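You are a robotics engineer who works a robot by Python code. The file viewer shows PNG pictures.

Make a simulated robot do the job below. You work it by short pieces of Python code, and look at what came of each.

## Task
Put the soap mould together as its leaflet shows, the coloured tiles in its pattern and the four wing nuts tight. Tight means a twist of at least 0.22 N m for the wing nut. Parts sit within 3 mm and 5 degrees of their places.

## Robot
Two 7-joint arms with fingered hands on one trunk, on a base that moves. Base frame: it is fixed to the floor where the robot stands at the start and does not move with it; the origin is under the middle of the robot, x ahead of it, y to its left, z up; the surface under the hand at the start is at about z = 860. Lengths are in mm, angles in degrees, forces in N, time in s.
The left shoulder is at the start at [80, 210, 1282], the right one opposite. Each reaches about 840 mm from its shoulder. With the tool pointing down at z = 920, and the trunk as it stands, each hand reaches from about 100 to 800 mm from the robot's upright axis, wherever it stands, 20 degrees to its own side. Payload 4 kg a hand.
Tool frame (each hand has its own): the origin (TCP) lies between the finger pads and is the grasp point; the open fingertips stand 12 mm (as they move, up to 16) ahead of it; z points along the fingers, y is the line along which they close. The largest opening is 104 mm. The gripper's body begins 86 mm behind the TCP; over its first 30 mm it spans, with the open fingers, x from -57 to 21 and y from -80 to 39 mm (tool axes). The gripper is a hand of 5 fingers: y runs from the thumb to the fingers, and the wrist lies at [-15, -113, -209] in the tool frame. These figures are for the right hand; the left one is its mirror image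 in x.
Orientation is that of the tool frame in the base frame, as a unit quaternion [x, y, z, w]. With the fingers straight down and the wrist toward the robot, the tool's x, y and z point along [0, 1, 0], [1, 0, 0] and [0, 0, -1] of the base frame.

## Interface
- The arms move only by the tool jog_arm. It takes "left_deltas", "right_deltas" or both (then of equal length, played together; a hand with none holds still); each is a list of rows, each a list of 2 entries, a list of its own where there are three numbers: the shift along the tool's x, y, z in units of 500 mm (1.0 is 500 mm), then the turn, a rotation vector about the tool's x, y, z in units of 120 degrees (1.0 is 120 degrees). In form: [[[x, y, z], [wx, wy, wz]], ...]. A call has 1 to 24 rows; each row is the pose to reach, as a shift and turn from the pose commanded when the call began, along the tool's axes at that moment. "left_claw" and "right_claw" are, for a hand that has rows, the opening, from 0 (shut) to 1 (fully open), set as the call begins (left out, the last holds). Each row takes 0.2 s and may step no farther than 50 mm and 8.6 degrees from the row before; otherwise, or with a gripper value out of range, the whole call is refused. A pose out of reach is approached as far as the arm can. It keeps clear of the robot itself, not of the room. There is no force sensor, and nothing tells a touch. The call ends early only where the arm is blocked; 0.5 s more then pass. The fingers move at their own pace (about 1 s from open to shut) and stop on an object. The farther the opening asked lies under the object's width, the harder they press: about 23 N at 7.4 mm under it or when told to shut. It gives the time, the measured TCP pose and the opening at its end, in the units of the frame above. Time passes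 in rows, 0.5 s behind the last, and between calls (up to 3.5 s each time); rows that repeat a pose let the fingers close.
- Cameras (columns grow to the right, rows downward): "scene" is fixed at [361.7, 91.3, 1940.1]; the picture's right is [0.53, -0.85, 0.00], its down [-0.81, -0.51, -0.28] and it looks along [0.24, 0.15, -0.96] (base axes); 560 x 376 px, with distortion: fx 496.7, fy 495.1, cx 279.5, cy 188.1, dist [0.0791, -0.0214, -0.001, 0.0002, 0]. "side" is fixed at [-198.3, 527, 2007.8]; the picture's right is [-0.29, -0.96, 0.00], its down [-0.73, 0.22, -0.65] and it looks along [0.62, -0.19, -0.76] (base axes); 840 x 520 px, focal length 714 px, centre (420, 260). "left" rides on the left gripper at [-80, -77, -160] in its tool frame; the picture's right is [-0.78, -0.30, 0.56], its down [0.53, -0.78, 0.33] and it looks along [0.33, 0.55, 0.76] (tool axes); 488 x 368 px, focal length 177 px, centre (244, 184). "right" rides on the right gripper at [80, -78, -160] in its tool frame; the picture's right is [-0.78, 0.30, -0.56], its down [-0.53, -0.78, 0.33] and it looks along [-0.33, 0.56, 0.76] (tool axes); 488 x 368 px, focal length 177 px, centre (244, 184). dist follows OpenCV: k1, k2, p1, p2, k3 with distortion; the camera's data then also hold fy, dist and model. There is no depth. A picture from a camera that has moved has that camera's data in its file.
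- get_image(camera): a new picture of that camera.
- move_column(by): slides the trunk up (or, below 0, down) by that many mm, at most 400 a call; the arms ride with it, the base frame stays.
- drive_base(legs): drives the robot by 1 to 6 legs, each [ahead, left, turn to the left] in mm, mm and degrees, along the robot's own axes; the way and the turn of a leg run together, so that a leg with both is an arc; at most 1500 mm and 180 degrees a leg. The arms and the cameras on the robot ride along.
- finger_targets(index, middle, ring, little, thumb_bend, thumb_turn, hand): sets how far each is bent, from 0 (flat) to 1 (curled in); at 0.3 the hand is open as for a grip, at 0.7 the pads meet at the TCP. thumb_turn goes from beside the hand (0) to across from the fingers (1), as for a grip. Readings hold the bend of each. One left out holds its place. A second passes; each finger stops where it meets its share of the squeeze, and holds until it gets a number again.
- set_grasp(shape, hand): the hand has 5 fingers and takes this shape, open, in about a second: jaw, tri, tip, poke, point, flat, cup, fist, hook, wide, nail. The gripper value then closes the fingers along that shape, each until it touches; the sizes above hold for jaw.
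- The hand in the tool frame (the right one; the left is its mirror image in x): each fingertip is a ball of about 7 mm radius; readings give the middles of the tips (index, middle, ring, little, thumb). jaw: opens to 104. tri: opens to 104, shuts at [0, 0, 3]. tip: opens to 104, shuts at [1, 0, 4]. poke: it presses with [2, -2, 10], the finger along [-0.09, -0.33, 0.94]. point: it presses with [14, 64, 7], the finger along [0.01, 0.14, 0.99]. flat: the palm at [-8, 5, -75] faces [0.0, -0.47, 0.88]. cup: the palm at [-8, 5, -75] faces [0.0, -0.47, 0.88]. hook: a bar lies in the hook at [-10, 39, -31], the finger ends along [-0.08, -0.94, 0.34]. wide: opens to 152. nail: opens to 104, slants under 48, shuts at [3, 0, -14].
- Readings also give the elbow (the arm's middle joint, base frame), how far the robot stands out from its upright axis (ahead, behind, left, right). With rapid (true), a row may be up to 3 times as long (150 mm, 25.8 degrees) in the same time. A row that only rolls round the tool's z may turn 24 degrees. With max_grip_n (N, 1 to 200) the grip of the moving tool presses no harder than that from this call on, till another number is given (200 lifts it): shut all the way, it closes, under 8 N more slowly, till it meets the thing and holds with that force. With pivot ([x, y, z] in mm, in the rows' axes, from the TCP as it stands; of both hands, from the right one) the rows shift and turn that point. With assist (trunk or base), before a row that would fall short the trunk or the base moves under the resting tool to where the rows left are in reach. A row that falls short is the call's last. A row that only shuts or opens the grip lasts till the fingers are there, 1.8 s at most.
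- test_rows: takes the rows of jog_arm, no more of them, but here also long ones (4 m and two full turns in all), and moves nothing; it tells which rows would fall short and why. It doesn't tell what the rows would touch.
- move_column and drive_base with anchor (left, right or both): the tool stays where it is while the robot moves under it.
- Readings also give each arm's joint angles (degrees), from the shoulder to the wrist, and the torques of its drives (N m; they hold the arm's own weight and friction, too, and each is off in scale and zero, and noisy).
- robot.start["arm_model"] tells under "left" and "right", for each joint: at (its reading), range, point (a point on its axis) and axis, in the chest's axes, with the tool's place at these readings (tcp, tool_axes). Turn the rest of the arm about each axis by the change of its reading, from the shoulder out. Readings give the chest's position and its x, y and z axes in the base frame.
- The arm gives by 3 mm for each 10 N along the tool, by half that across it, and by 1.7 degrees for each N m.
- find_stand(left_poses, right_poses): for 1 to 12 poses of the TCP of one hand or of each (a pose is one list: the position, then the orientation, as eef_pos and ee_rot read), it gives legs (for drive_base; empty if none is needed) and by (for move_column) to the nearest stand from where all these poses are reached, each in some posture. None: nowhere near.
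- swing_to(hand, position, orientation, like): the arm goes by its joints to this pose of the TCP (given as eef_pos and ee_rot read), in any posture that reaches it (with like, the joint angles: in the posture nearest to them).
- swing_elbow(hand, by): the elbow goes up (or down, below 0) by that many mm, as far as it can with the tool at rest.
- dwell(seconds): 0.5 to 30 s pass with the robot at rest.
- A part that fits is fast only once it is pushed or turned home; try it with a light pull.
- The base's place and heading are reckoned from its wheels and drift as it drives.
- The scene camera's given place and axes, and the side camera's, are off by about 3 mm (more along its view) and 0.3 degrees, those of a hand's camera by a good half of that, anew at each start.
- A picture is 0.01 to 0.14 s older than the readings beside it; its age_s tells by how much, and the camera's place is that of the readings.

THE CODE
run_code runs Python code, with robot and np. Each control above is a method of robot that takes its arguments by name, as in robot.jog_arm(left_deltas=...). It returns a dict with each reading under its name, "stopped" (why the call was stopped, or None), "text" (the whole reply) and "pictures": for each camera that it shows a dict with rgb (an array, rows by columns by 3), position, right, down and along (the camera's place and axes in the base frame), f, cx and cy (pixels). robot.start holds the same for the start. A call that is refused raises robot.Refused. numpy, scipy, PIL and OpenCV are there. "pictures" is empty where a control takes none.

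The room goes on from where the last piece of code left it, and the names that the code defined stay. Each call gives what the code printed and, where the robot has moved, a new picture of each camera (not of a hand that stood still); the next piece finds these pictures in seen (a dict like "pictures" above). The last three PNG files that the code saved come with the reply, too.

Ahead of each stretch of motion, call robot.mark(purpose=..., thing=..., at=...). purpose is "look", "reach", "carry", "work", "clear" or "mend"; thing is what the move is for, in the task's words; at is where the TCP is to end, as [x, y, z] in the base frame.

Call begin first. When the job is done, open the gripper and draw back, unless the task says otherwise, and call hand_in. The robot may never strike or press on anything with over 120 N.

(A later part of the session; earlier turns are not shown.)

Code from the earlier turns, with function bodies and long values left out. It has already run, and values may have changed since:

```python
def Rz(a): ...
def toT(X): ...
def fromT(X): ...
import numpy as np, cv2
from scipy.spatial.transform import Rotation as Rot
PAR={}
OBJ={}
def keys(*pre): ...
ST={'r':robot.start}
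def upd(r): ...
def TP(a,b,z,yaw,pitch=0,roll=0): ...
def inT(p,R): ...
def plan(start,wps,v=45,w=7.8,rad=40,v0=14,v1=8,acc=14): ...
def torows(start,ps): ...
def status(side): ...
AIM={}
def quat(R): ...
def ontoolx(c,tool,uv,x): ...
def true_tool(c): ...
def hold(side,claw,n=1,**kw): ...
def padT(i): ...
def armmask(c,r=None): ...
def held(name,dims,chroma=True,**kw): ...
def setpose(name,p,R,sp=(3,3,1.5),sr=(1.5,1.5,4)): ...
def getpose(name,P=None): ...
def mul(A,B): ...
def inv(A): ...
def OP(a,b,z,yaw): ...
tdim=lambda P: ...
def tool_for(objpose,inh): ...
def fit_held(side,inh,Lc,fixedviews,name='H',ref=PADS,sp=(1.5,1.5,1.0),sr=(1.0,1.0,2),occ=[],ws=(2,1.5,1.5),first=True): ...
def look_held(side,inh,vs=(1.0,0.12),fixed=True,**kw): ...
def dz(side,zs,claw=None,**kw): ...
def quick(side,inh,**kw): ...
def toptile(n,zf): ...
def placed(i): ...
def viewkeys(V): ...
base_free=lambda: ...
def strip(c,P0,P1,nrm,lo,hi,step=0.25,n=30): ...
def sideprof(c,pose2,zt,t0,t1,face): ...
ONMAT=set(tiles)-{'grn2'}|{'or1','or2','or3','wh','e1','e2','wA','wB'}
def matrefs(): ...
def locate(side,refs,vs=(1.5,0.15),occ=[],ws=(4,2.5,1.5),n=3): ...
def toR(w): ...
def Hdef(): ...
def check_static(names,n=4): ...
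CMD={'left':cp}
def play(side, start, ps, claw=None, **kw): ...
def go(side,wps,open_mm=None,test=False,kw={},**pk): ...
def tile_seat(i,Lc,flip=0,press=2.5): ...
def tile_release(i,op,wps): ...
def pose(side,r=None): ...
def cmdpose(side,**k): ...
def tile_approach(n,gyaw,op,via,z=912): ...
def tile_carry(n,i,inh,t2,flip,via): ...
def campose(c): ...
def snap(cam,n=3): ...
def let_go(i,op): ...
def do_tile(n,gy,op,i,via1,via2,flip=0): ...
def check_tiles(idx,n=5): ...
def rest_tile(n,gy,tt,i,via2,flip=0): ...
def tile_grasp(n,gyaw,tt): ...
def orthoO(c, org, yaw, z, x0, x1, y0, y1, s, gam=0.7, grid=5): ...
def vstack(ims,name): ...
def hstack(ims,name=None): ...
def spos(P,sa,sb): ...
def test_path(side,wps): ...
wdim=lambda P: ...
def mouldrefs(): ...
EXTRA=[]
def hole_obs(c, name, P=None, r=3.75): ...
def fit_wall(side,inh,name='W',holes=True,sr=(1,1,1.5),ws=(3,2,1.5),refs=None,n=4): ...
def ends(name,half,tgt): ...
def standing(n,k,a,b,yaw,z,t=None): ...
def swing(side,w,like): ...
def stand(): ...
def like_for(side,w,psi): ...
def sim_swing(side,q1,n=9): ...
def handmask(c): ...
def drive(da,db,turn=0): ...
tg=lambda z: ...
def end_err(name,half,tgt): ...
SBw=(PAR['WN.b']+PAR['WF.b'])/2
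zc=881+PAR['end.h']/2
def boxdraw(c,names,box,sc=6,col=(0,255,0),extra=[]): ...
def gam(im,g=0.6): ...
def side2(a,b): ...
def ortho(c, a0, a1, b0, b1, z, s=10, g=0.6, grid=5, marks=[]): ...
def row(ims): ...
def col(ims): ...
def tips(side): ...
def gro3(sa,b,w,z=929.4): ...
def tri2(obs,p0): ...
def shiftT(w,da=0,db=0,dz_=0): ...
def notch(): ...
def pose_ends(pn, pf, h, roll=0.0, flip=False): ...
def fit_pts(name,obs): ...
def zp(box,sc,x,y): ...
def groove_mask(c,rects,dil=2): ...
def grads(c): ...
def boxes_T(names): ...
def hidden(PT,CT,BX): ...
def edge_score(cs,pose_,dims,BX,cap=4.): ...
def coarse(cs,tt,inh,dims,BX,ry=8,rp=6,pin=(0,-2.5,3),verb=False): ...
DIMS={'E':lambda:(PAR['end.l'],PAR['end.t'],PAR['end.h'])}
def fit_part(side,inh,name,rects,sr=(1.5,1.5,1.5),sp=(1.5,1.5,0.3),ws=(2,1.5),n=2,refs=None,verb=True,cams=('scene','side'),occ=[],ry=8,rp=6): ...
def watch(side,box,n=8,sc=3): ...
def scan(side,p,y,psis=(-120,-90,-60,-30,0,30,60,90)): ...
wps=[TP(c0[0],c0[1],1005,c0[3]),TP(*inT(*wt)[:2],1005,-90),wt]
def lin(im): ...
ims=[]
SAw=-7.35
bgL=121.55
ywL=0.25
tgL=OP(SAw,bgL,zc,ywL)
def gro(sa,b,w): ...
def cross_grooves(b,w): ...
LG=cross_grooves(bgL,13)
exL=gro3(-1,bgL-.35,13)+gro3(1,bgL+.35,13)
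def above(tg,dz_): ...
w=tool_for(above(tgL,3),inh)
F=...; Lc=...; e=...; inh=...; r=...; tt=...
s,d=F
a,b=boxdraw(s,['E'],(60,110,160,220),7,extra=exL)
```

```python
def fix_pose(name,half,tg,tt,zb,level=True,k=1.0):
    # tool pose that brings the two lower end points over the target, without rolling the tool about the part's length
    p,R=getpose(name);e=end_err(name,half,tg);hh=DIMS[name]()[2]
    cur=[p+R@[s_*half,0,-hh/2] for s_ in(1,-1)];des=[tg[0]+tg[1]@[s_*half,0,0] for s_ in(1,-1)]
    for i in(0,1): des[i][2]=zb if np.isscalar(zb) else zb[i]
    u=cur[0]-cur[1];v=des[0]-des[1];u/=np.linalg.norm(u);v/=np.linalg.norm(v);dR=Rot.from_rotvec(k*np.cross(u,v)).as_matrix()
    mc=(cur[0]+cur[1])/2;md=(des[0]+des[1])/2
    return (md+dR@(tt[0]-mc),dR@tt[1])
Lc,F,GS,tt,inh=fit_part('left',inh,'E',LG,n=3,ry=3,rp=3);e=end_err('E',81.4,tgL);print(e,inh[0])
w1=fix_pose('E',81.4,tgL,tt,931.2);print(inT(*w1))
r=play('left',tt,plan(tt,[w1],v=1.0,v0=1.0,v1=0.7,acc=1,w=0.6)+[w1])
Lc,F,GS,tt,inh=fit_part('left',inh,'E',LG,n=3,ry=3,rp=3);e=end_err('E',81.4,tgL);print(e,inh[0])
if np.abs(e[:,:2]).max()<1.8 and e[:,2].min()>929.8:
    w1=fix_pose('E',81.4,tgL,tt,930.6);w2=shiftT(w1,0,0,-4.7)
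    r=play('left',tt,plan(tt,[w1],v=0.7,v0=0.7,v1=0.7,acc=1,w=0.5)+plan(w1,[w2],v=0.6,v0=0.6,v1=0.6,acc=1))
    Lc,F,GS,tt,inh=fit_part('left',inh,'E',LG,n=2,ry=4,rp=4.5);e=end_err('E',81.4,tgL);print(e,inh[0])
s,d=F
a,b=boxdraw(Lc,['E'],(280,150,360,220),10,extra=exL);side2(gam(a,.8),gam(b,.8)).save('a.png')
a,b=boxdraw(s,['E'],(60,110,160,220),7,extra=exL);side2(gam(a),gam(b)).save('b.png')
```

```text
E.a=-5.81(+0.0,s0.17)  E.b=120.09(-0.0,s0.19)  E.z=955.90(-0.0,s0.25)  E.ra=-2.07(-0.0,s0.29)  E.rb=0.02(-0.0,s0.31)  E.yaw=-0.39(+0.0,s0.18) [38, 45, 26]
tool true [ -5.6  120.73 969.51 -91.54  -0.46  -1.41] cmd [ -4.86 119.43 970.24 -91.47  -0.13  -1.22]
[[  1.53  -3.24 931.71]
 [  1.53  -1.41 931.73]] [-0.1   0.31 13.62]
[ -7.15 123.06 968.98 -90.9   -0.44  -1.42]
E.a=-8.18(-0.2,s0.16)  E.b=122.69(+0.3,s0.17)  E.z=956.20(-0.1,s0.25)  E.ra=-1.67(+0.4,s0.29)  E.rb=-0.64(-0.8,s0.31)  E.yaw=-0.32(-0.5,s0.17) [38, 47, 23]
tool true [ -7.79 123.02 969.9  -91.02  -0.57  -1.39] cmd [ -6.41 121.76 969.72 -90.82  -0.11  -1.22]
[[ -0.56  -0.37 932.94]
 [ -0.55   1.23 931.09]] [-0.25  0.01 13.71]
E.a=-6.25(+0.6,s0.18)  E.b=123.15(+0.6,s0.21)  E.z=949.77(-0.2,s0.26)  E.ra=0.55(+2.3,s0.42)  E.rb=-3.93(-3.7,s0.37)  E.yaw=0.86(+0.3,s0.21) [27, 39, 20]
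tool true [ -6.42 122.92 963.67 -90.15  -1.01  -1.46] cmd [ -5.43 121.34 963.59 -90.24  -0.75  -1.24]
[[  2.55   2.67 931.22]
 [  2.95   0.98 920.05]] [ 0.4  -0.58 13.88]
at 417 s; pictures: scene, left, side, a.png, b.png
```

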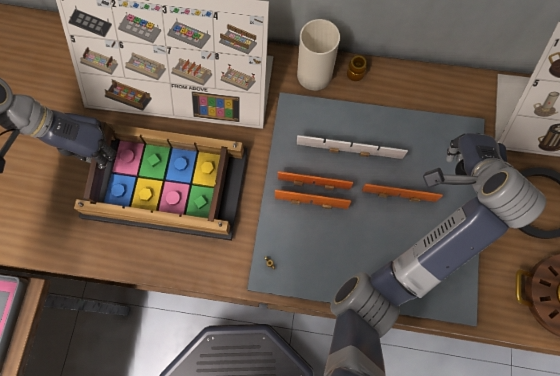

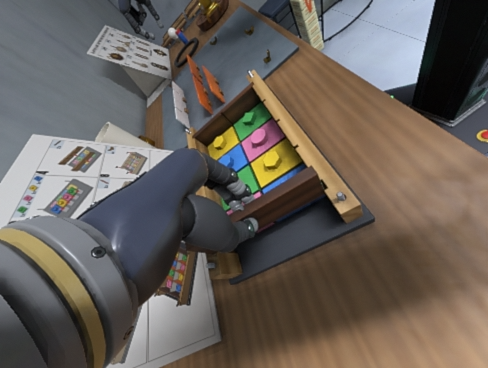

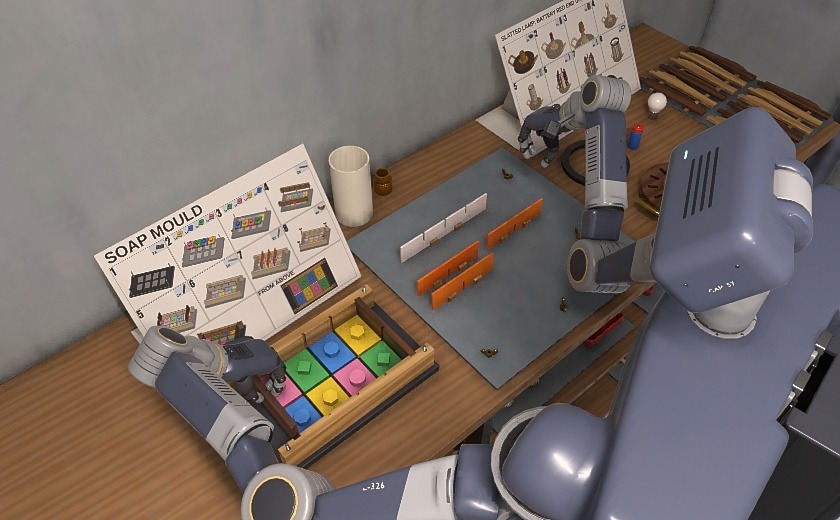

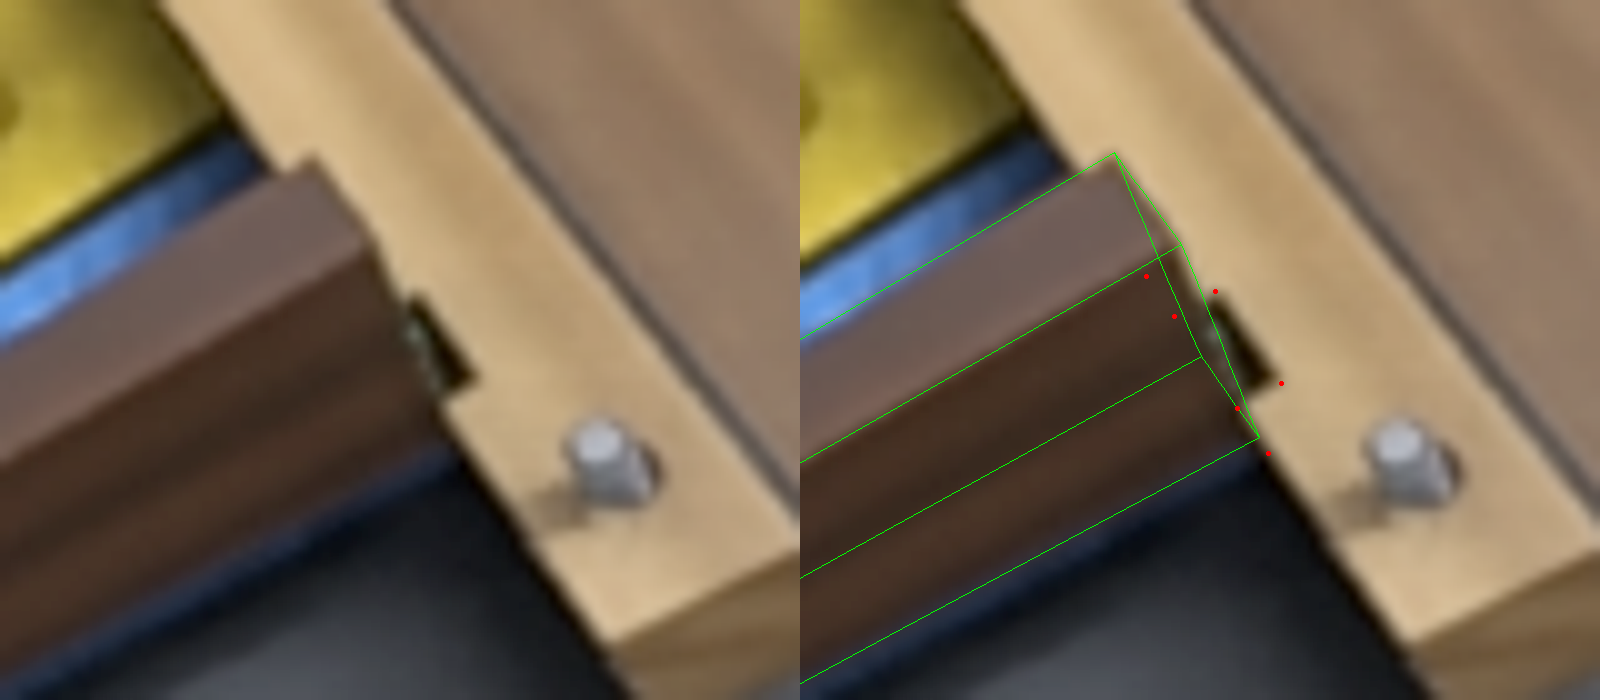

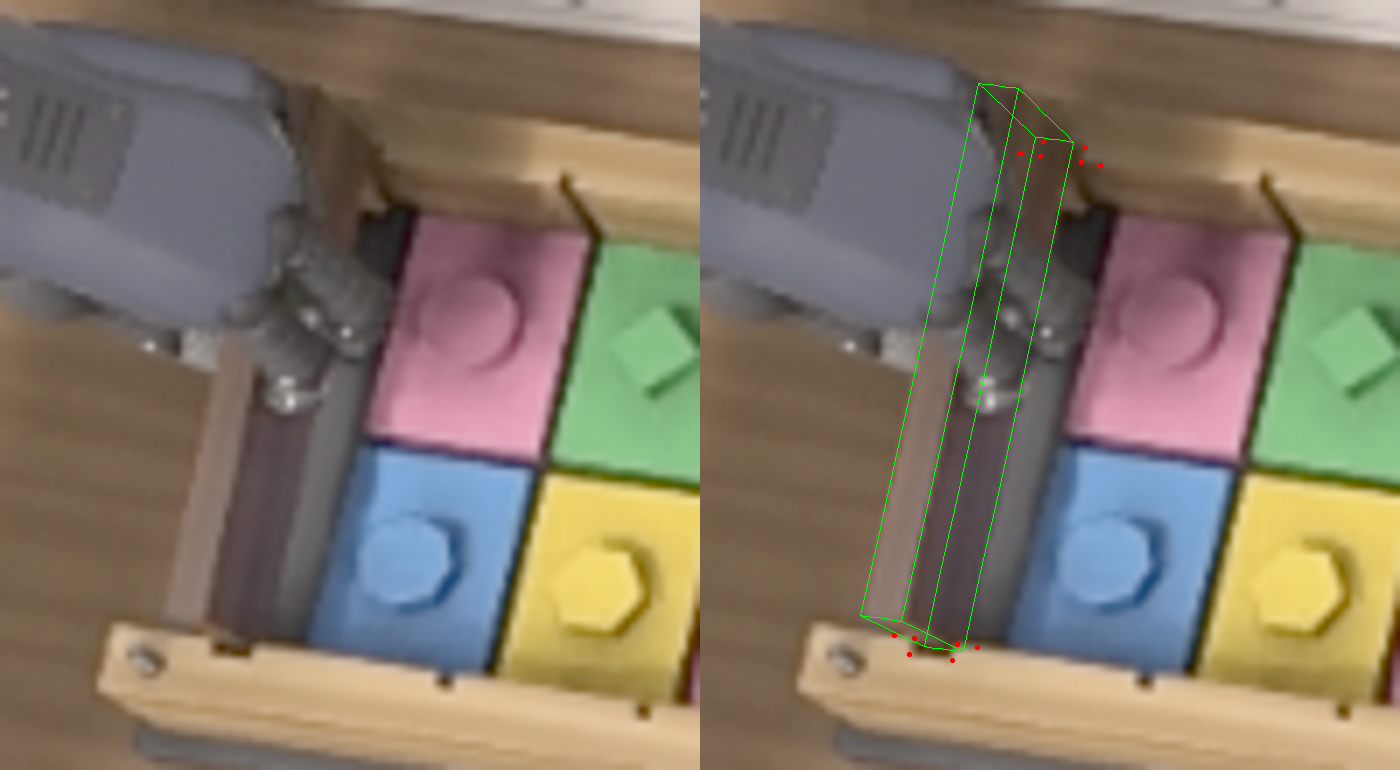

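```python
def wiggle(w0,Rpart,z0,z1,n=20,al=0.7,ac=1.2,yaw=1.4):
    # w0: tool pose with the part centred and its lower edge on the wall tops; al along / ac across the part
    x=Rpart[:,0].copy();x[2]=0;x/=np.linalg.norm(x);y=np.cross([0,0,1],x);ps=[]
    for k in range(1,n+1):
        f=min(1,k/2,(n-k)/2);dR=Rz(np.radians(f*yaw*np.sin(2*np.pi*k/8)))
        ps.append((w0[0]+x*f*al*np.sin(2*np.pi*k/7+1)+y*f*ac*np.sin(2*np.pi*k/5)+[0,0,z0+(z1-z0)*k/n],dR@w0[1]))
    return ps
robot.mark(purpose='mend',thing='end wall',at=[float(x) for x in tool_for(above(tgL,3),inh)[0]])
e=end_err('E',81.4,tgL)
w1=fix_pose('E',81.4,OP(SAw+e[0,0]+0.8,bgL+1,zc,ywL),tt,933.5);w2=fix_pose('E',81.4,tgL,tt,932.8)
r=play('left',tt,plan(tt,[w1,w2],v=2.5,v0=2,v1=1,acc=1,w=1.2,rad=1))
Lc,F,GS,tt,inh=fit_part('left',inh,'E',LG,n=3,ry=4,rp=4.5);e=end_err('E',81.4,tgL);print(e,inh[0])
robot.mark(purpose='carry',thing='end wall',at=[float(x) for x in tool_for(tgL,inh)[0]])
if np.abs(e[:,:2]).max()<4 and e[:,2].min()>929.6:
    w0=fix_pose('E',81.4,tgL,tt,929.4);w1=shiftT(w0,0,0,1.5)
    r=play('left',tt,plan(tt,[w1],v=1.5,v0=1.5,v1=1,acc=1,w=1)+wiggle(w0,tgL[1],1.0,-3.0,18))
    Lc,F,GS,tt,inh=fit_part('left',inh,'E',LG,n=2,ry=4,rp=4.5);e=end_err('E',81.4,tgL);print(e,inh[0])
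s,d=F
a,b=boxdraw(Lc,['E'],(280,150,360,220),10,extra=exL);side2(gam(a,.8),gam(b,.8)).save('a.png')
a,b=boxdraw(s,['E'],(60,110,160,220),7,extra=exL);side2(gam(a),gam(b)).save('b.png')
```

```text
E.a=-7.07(-0.5,s0.17)  E.b=121.30(-0.5,s0.23)  E.z=957.54(-0.1,s0.25)  E.ra=-0.19(-0.6,s0.32)  E.rb=2.11(+2.2,s0.36)  E.yaw=-0.29(-0.7,s0.26) [38, 42, 3]
tool true [ -5.82 121.58 971.47 -90.48  -4.87  -1.54] cmd [ -5.58 119.53 970.8  -90.74  -4.69  -1.22]
[[ -0.67  -1.1  930.38]
 [ -0.56   0.44 936.36]] [-0.06 -0.09 13.99]
E.a=-7.39(+0.2,s0.19)  E.b=121.01(+0.5,s0.23)  E.z=950.13(-0.1,s0.26)  E.ra=1.00(+1.1,s0.34)  E.rb=-0.26(-0.1,s0.39)  E.yaw=0.02(+0.1,s0.26) [37, 37, 11]
tool true [ -6.93 120.78 964.21 -90.37  -2.63  -1.42] cmd [ -6.37 119.87 963.88 -90.26  -2.57  -1.25]
[[  0.07  -0.44 926.31]
 [  0.07   0.22 925.57]] [ 0.18 -0.58 14.08]
at 424 s; pictures: scene, side, a.png, b.png
```

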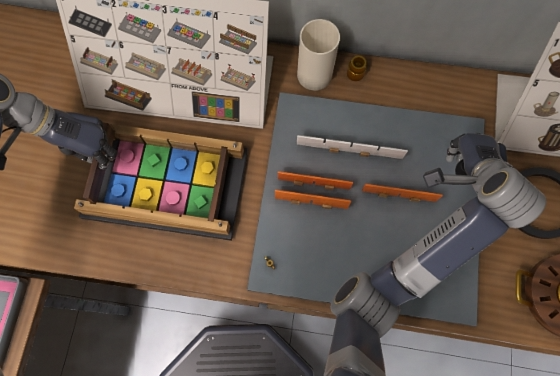

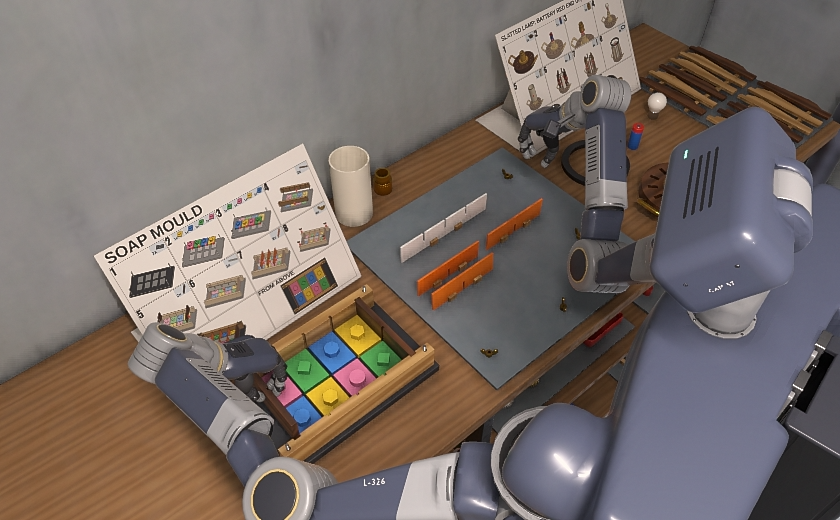

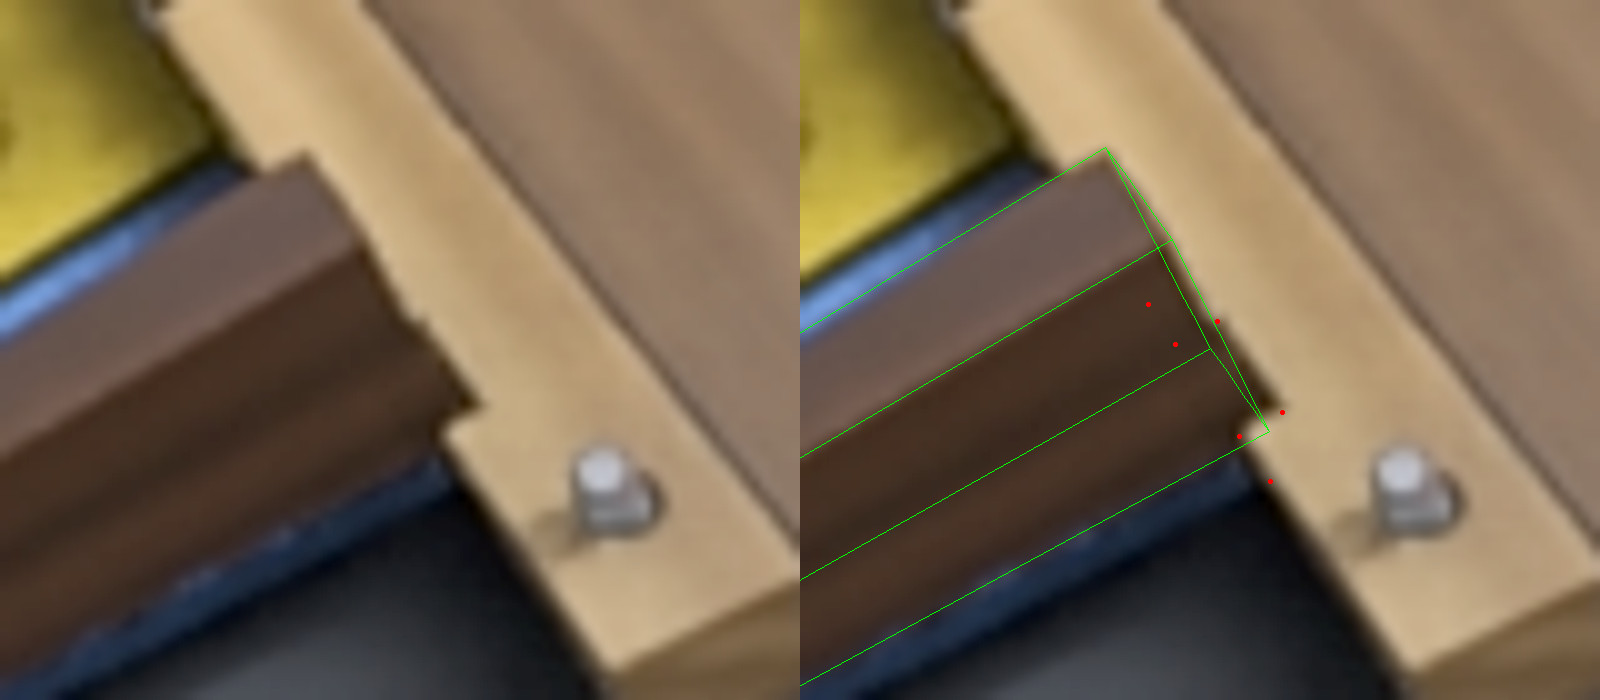

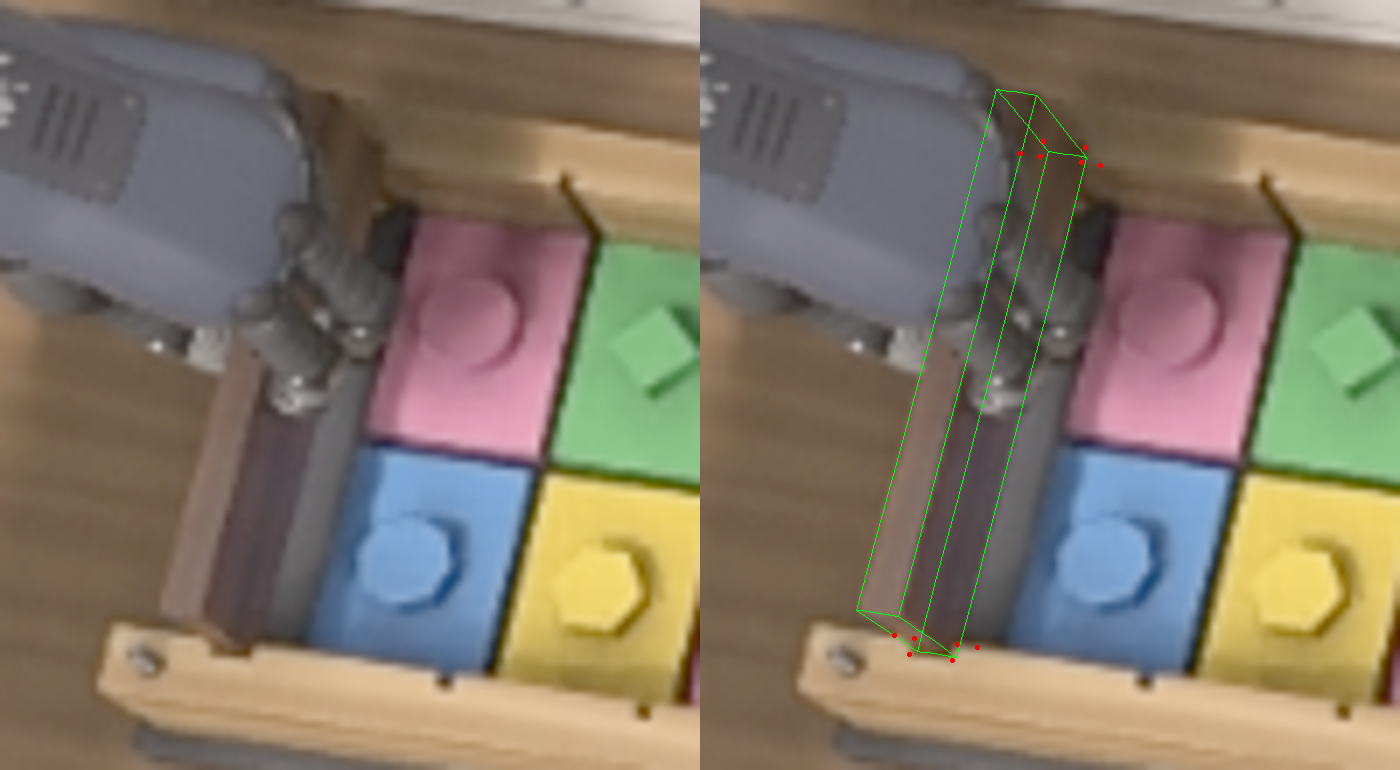

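```python
w=shiftT(tt,0,0.3,-11);r=play('left',tt,plan(tt,[w],v=2.5,v0=1.5,v1=2.5,acc=1))
Lc,F,GS,tt,inh=fit_part('left',inh,'E',LG,ry=2,rp=6,n=1);e=end_err('E',81.4,tgL);print(e,inh[0])
if e[:,2].max()<919 and abs(e[0,2]-e[1,2])<4.5:
    w=shiftT(tt,SAw-PAR['E.a'],bgL-PAR['E.b'],zc-2.2-PAR['E.z']);r=play('left',tt,plan(tt,[w],v=5,v0=2.5,v1=2,acc=1.5))
    Lc,F,GS,tt,inh=fit_part('left',inh,'E',LG,ry=0,n=2,sp=(0.5,1.5,1.5),sr=(1,1,1),ws=(3,2,1.5));e=end_err('E',81.4,tgL);print(e,inh[0])
s,d=F
a,b=boxdraw(Lc,['E'],(200,130,360,280),5,extra=exL);side2(gam(a),gam(b)).save('a.png')
a,b=boxdraw(s,['E'],(60,110,160,220),7,extra=exL);side2(gam(a),gam(b)).save('b.png')
```

```text
E.a=-8.61(+0.0,s0.20)  E.b=121.93(-0.4,s0.21)  E.z=938.06(-0.1,s0.26)  E.ra=1.00(+0.0,s0.32)  E.rb=-0.08(+0.2,s0.40)  E.yaw=-0.06(-0.1,s0.26) [36, 36, 9]
tool true [ -8.17 122.09 952.39 -90.34  -2.59  -1.45] cmd [ -6.37 120.17 952.88 -90.26  -2.57  -1.25]
[[ -1.22   0.37 913.99]
 [ -1.22   1.24 913.76]] [ 0.22 -0.21 14.33]
E.a=-7.18(+0.0,s0.50)  E.b=121.98(+0.2,s0.37)  E.z=905.56(+0.7,s0.66)  E.ra=0.24(-0.8,s0.36)  E.rb=0.19(+0.3,s0.72)  E.yaw=0.05(+0.1,s0.44) [28, 18, 0]
tool true [ -6.76 121.89 919.17 -90.33  -2.54  -1.41] cmd [ -5.12 119.78 917.81 -90.26  -2.57  -1.25]
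[[  0.09   0.25 881.1 ]
 [  0.09   0.83 881.63]] [ 0.18 -0.43 13.62]
at 427 s; pictures: scene, left, side, a.png, b.png
```

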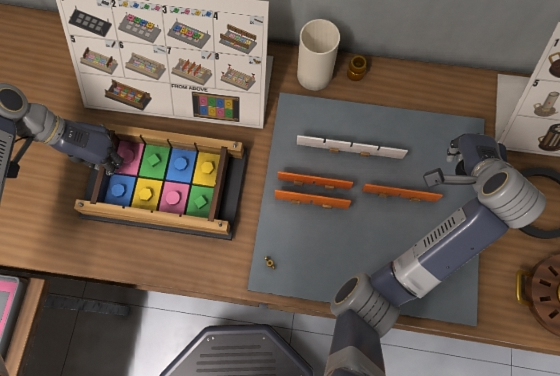

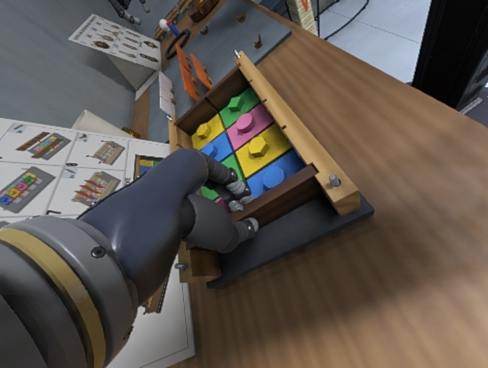

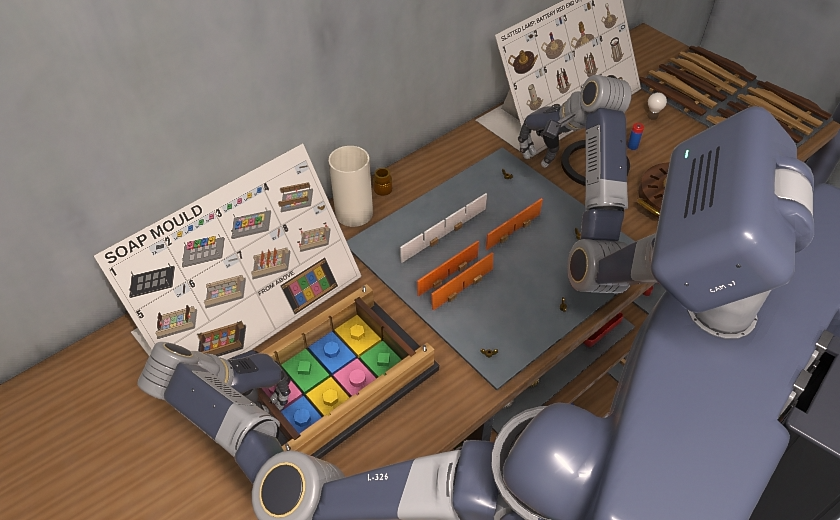

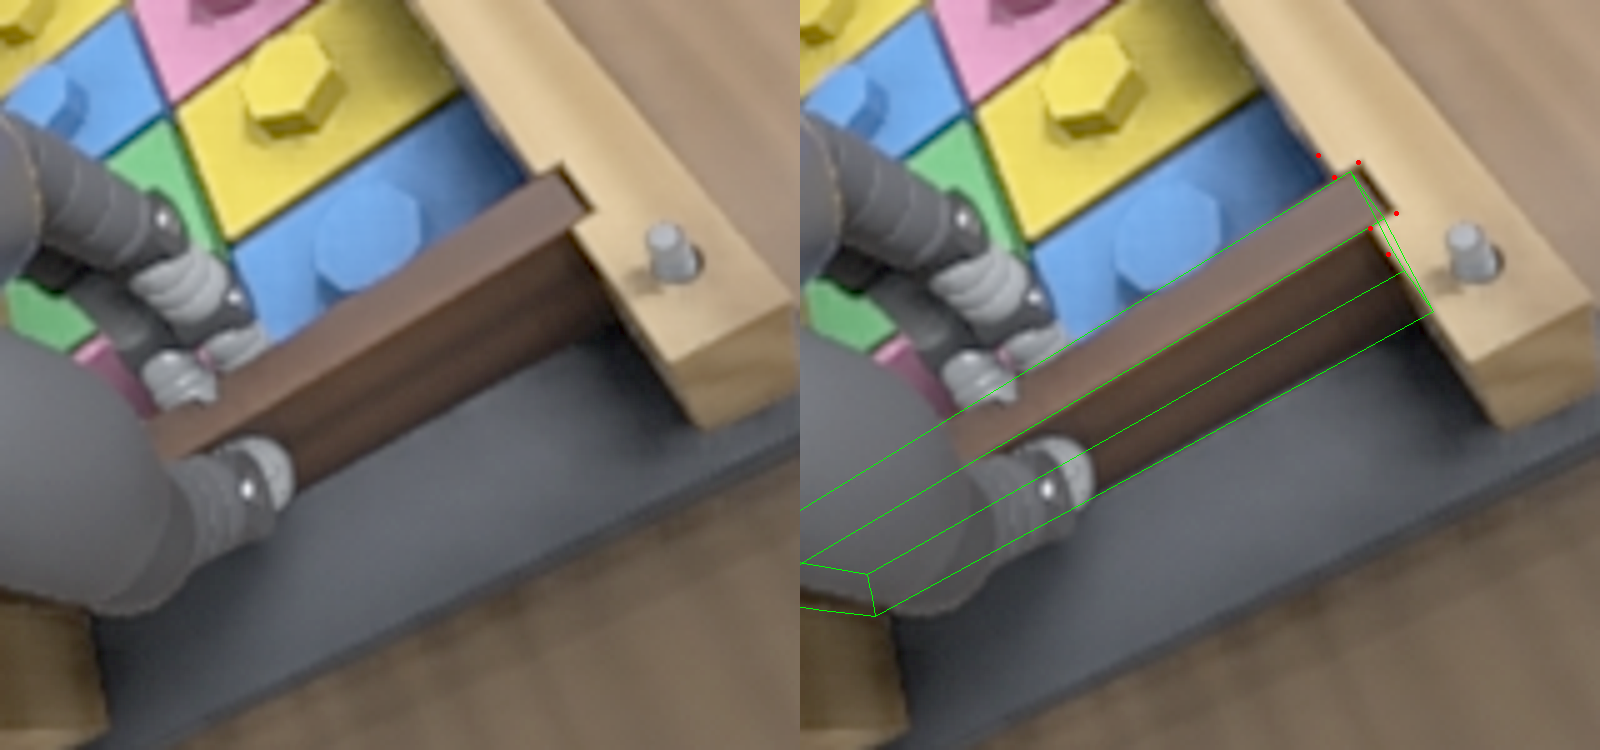

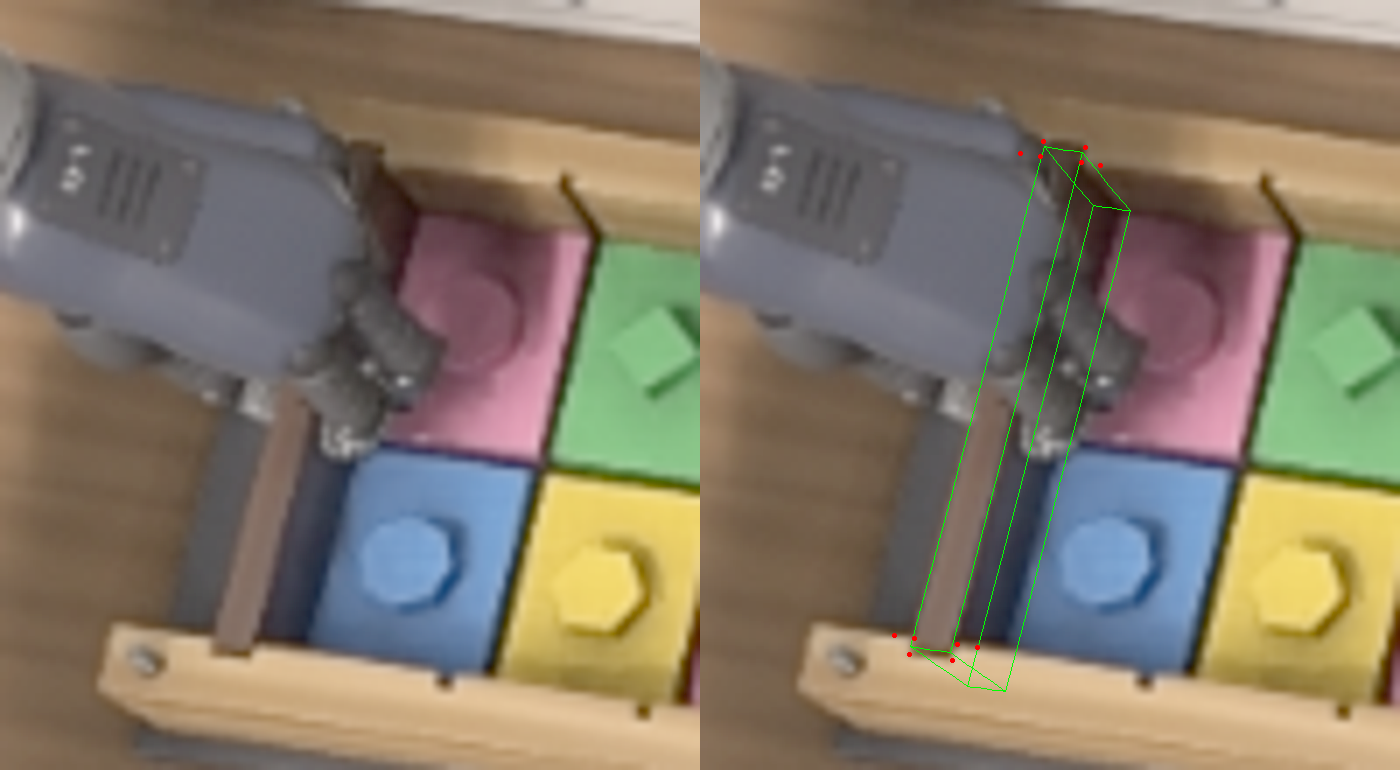

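```python
standing('EL','end',SAw,bgL,ywL,881);EXTRA.append('EL')
def play2(psL,psR,clawL=None,clawR=None,**kw):
    n=max(len(psL),len(psR));P={'left':psL+[psL[-1]]*(n-len(psL)),'right':psR+[psR[-1]]*(n-len(psR))};nch=int(np.ceil(n/24));sz=int(np.ceil(n/nch));i=0
    while i<n:
        a={s_+'_deltas':torows(CMD[s_],P[s_][i:i+sz]) for s_ in P}
        if i==0 and clawL is not None: a['left_claw']=clawL/104
        if i==0 and clawR is not None: a['right_claw']=clawR/104
        r=upd(robot.jog_arm(**a,**kw))
        for s_ in P: CMD[s_]=AIM[s_]=P[s_][i:i+sz][-1]
        i+=sz
        if r['stopped']:
            print('STOPPED',r['stopped'])
            for s_ in P: CMD[s_]=cmdpose(s_)[0]
            break
    status('left');status('right');return r
wl=[shiftT(CMD['left'],0,0,65),TP(-130,290,1030,-45)];gb=PAR['wh.b']-16
wr=[TP(129.2,gb,990,0),TP(129.2,gb,938,0)]
r1=go('left',wl,test=True);r2=go('right',wr,test=True)
assert 'every row' in r1['text'] and 'every row' in r2['text']
robot.mark(purpose='clear',thing='end wall',at=[float(x) for x in wl[-1][0]])
hold('left',26)
robot.mark(purpose='reach',thing='white long divider',at=[float(x) for x in TP(129.2,gb,908,0)[0]])
r=play2(plan(CMD['left'],wl,v0=8),plan(CMD['right'],wr),None,18)
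c,tt=locate('right',matrefs());print(r['right_fingertips'])
s,d=check_static(['WN','WF','ER','EL']);print({k:round(PAR[k],2) for k in keys('WN.','WF.','ER.','EL.')})
def egro(sb,a,w=4.6):
    f=SBw+sb*118;return [(a+w/2+6,f),(a+w/2,f),(a+w/2,f+sb*5),(a-w/2,f+sb*5),(a-w/2,f),(a-w/2-6,f)]
col([row([ortho(c_,SAw-15,SAw+15,SBw+sb*122-20,SBw+sb*122+20,929.4,s=12,g=0.8,marks=[egro(sb,SAw)]) for c_ in(s,d)]) for sb in(1,-1)]).save('a.png')
```

```text
10 rows: every row is in reach
8 rows: every row is in reach
t=432.0 left T [-131.03  289.02 1029.9   -45.1    -0.04    0.23] w 27.2 q [75.3, 69.9, -70.0, 72.1, 97.1, -84.3, -62.6] elbowT [-479.  299. 1176.] stopped None
t=432.0 right T [ 128.64 -416.1   938.7    -0.09    0.13   -0.19] w 19.5 q [5.5, 36.2, 14.6, 74.8, -2.4, -73.2, -10.4] elbowT [-256. -380. 1028.] stopped None
median px 0.129 n 129 [('right', 129)]
true [ 129.12 -412.96  938.03    0.      0.23   -0.04] true-read [ 0.81  0.9  -2.11  0.09  0.19 -0.05] sd [0.48 0.46 0.31]
[[8.8, 15.7, 4.2], [-9.2, 15.9, 3.7], [-24.4, -6.5, -54.6], [-36.4, -7.8, -62.7], [0.1, -17.0, 2.1]]
median px 0.085 n 622 [('scene', 299), ('side', 323)]
WN [-0.02, 0.01, 0.01] [np.float64(0.11), np.float64(0.11), np.float64(0.06)]
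WF [0.04, 0.08, -0.02] [np.float64(0.13), np.float64(0.13), np.float64(0.07)]
ER [-0.0, 0.01, 0.0] [np.float64(2.0), np.float64(0.13), np.float64(0.16)]
EL [0.01, 0.75, 0.09] [np.float64(2.0), np.float64(0.12), np.float64(0.16)]
{'WN.a': -96.28, 'WN.b': -2.41, 'WN.yaw': 89.96, 'WN.z': 881.05, 'WF.a': 81.53, 'WF.b': -1.88, 'WF.yaw': 89.96, 'WF.z': 881.0, 'ER.a': -8.05, 'ER.b': -126.25, 'ER.yaw': 180.18, 'ER.z': 881.0, 'EL.a': -7.34, 'EL.b': 122.3, 'EL.yaw': 0.34, 'EL.z': 881.0}
at 432 s; pictures: scene, right, left, side, a.png
```

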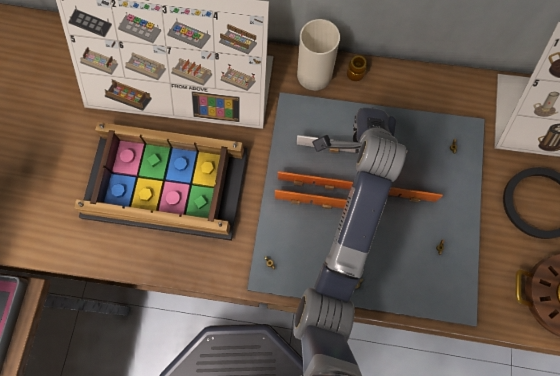

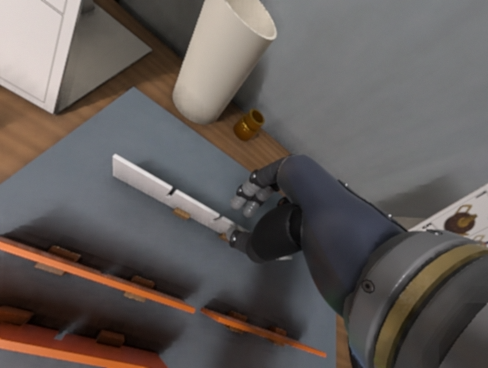

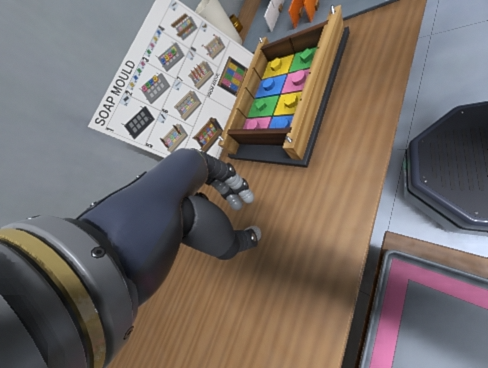

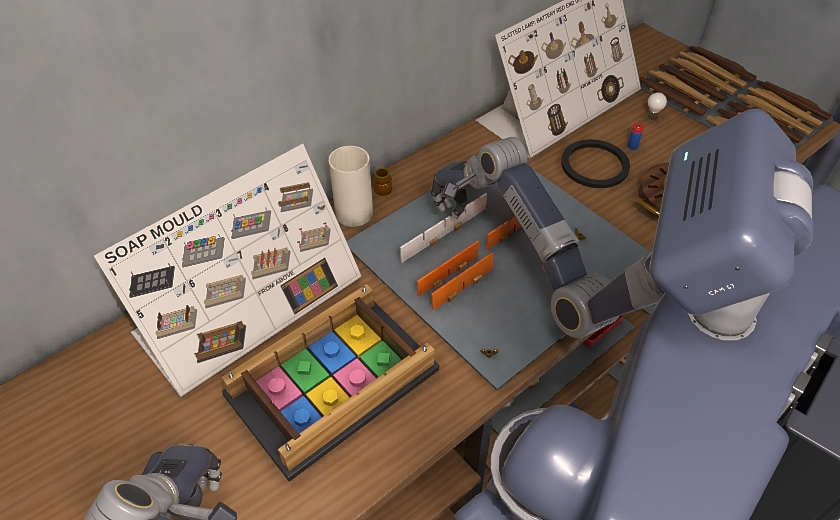

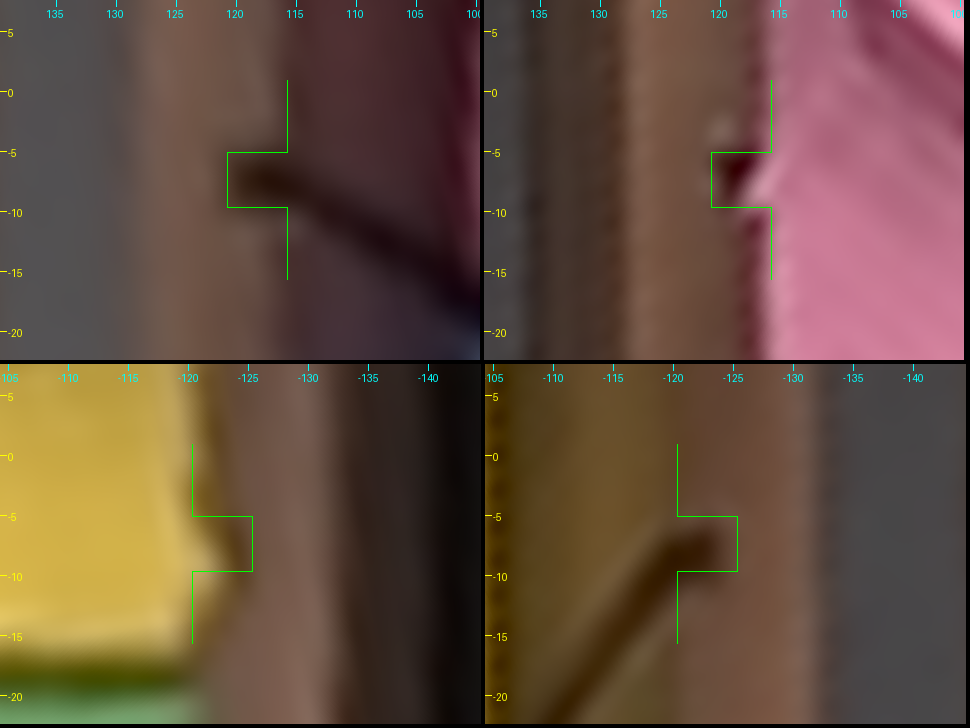

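```python
w=TP(PAR['wh.a'],gb,907.5,PAR['wh.yaw']-90)
r=play('right',tt,plan(tt,[w],v=10,v0=5,v1=3,acc=4));status('right')
c,tt=locate('right',matrefs());err=inT(*tt)-inT(*w);print(err)
assert abs(err[0])<2.5 and abs(err[2])<2.5
hold('right',0.8);status('right');print(ST['r']['right_fingertips'],ST['r']['right_bend'])
ims=watch('right',(110,130,300,280),4,2);row(ims).save('a.png')
c,tt=locate('right',[n for n in matrefs() if n!='wh'],occ=['wh'])
held('H',lambda P:(P['wh.l'],P['or.t'],P['wh.h']),chroma=False,mode='all',gmin=9,wmax=30);DIMS['H']=lambda:(PAR['wh.l'],PAR['or.t'],PAR['wh.h'])
print(np.round(toT(OBJ['wh']['f'](PAR)),1),OBJ['wh'])
zH=toT(OBJ['wh']['f'](PAR))[:,2].mean()
inh=mul(inv(tt),OP(PAR['wh.a'],PAR['wh.b'],zH,PAR['wh.yaw']));print(inh[0])
tgH=OP(-7.5,-2.0,881+PAR['wh.h']/2,89.9)
wt=tool_for(above(tgH,7),inh);print(inT(*wt));c0=inT(*CMD['right'])
wps=[TP(c0[0],c0[1],1000,c0[3]),TP(*inT(*wt)[:2],1000,0),wt]
r=go('right',wps,test=True)
```

```text
t=433.4 right T [ 128.95 -418.64  909.     -0.09    0.22   -0.13] w 19.5 q [5.9, 34.1, 14.8, 71.9, -1.6, -68.2, -11.0] elbowT [-264. -381. 1023.] stopped None
median px 0.127 n 125 [('right', 125)]
true [ 128.86 -415.9   908.17    0.05    0.18   -0.08] true-read [ 0.7   1.41 -0.73  0.16  0.06 -0.06] sd [0.4  0.4  0.23]
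[-0.37 -0.26  0.67  0.11  0.18 -0.08]
t=434.7 right T [ 129.36 -418.71  908.7    -0.09    0.22   -0.13] w 1.5 q [5.9, 34.1, 14.8, 71.9, -1.6, -68.2, -11.0] elbowT [-264. -381. 1023.] stopped None
[[9.2, 5.5, 4.3], [-7.1, 4.9, 2.9], [-23.9, -6.5, -57.7], [-36.0, -7.5, -63.9], [0.5, -8.0, 1.4]] [0.7, 0.71, 0.96, 0.98, 0.68, 1.0]
12.0 16.5 17.5 
median px 0.209 n 77 [('right', 77)]
true [ 129.46 -415.35  910.17   -0.02    0.25   -0.05] true-read [ 0.86  1.96  1.56  0.11  0.12 -0.03] sd [0.53 0.91 1.09]
[[ 127.4 -278.5  870.1]
 [ 127.2 -520.8  870.1]
 [ 131.  -520.8  870.1]
 [ 131.3 -278.5  870.1]
 [ 127.4 -278.5  917.5]
 [ 127.2 -520.8  917.5]
 [ 131.  -520.8  917.5]
 [ 131.3 -278.5  917.5]] {'f': <function <lambda> at 0x7f60bf515d00>, 'chroma': False}
[15.73 -0.31 16.38]
[ -7.28 -17.72 976.48  -0.06   0.25  -0.05]
15 rows: every row is in reach
at 435 s; pictures: scene, right, side, a.png
```

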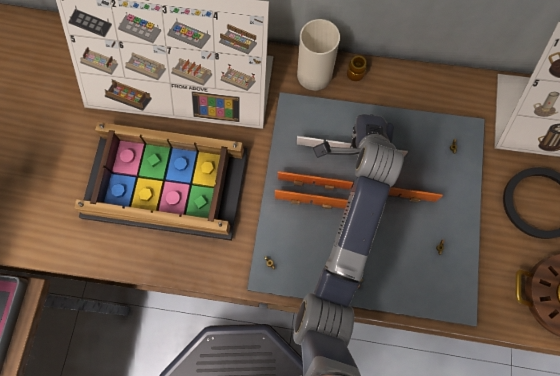

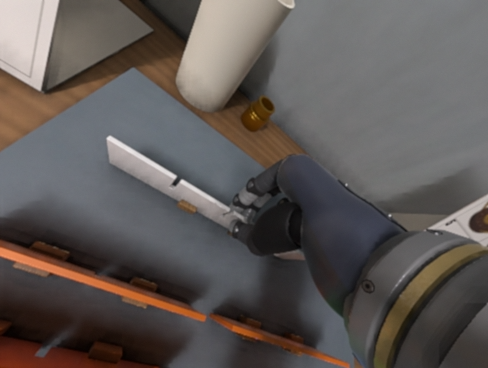

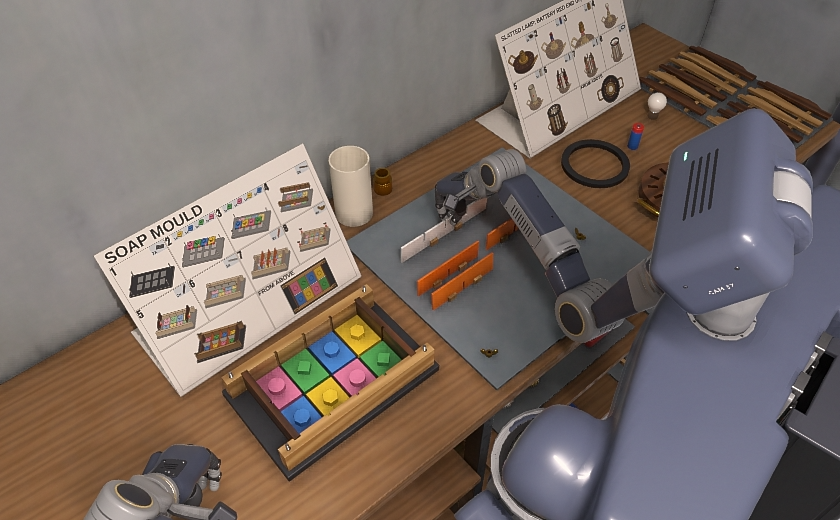

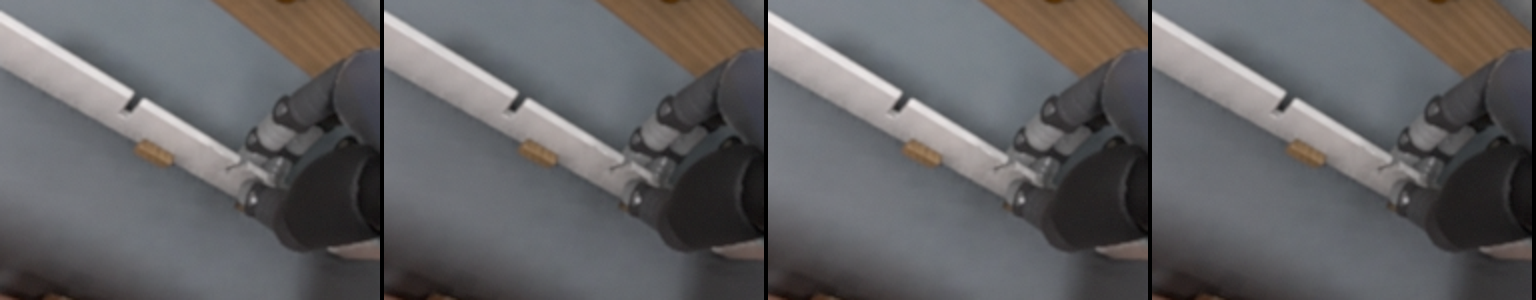

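```python
inh=(np.array([16.1,-1.0,14.5]),inh[1])
wt=tool_for(above(tgH,8),inh);wps=[TP(c0[0],c0[1],1000,c0[3]),TP(*inT(*wt)[:2],1000,0),wt]
robot.mark(purpose='carry',thing='white long divider',at=[float(x) for x in tool_for(tgH,inh)[0]])
r=go('right',wps,v0=6,v1=5,rad=30,acc=10);print(r['right_fingertips'])
ONMAT.discard('wh')
HG=[(-7.3-2.3,-7.3+2.3,116,120.5),(-7.7-2.3,-7.7+2.3,-124.5,-120)]
exH=[fromT(np.array([a_,b_,929.4])) for g in HG for a_ in g[:2] for b_ in g[2:]]
Lc,F,GS,tt,inh=fit_part('right',inh,'H',HG,n=2,ry=6,rp=4.5,sp=(1.5,1.5,0.7));s,d=F;print(end_err('H',121.1,tgH),inh[0])
a,b=boxdraw(Lc,['H'],(70,110,330,290),3,extra=exH);side2(gam(a,.9),gam(b,.9)).save('a.png')
a,b=boxdraw(s,['H'],(80,120,240,220),5,extra=exH);side2(gam(a,.9),gam(b,.9)).save('b.png')
a,b=boxdraw(d,['H'],(240,300,400,430),5,extra=exH);side2(gam(a,.9),gam(b,.9)).save('c.png')
```

```text
t=438.4 right T [ -6.55 -18.3  974.8   -0.09   0.13  -0.19] w 1.0 q [-38.6, 44.2, -3.8, 68.2, -25.8, -87.6, 47.1] elbowT [-284. -252. 1053.] stopped None
[[7.6, 4.8, 3.7], [-11.1, 4.7, 4.1], [-24.1, -4.1, -66.2], [-37.2, -6.3, -69.8], [-0.5, -8.0, 2.2]]
H.a=-9.67(-0.9,s0.13)  H.b=-1.06(+0.1,s0.12)  H.z=959.30(-0.7,s0.33)  H.ra=-0.13(-0.2,s0.22)  H.rb=7.14(+7.1,s0.28)  H.yaw=89.54(-0.4,s0.07) [66, 33, 45]
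tool true [ -7.74 -17.27 974.5   -0.03   0.14  -0.02] cmd [ -6.58 -18.09 975.61  -0.06   0.25  -0.05]
[[ -4.38   0.88 935.4 ]
 [ -5.85   0.89 936.19]] [16.21 -1.97 15.19]
at 438 s; pictures: scene, right, side, a.png, b.png, c.png
```

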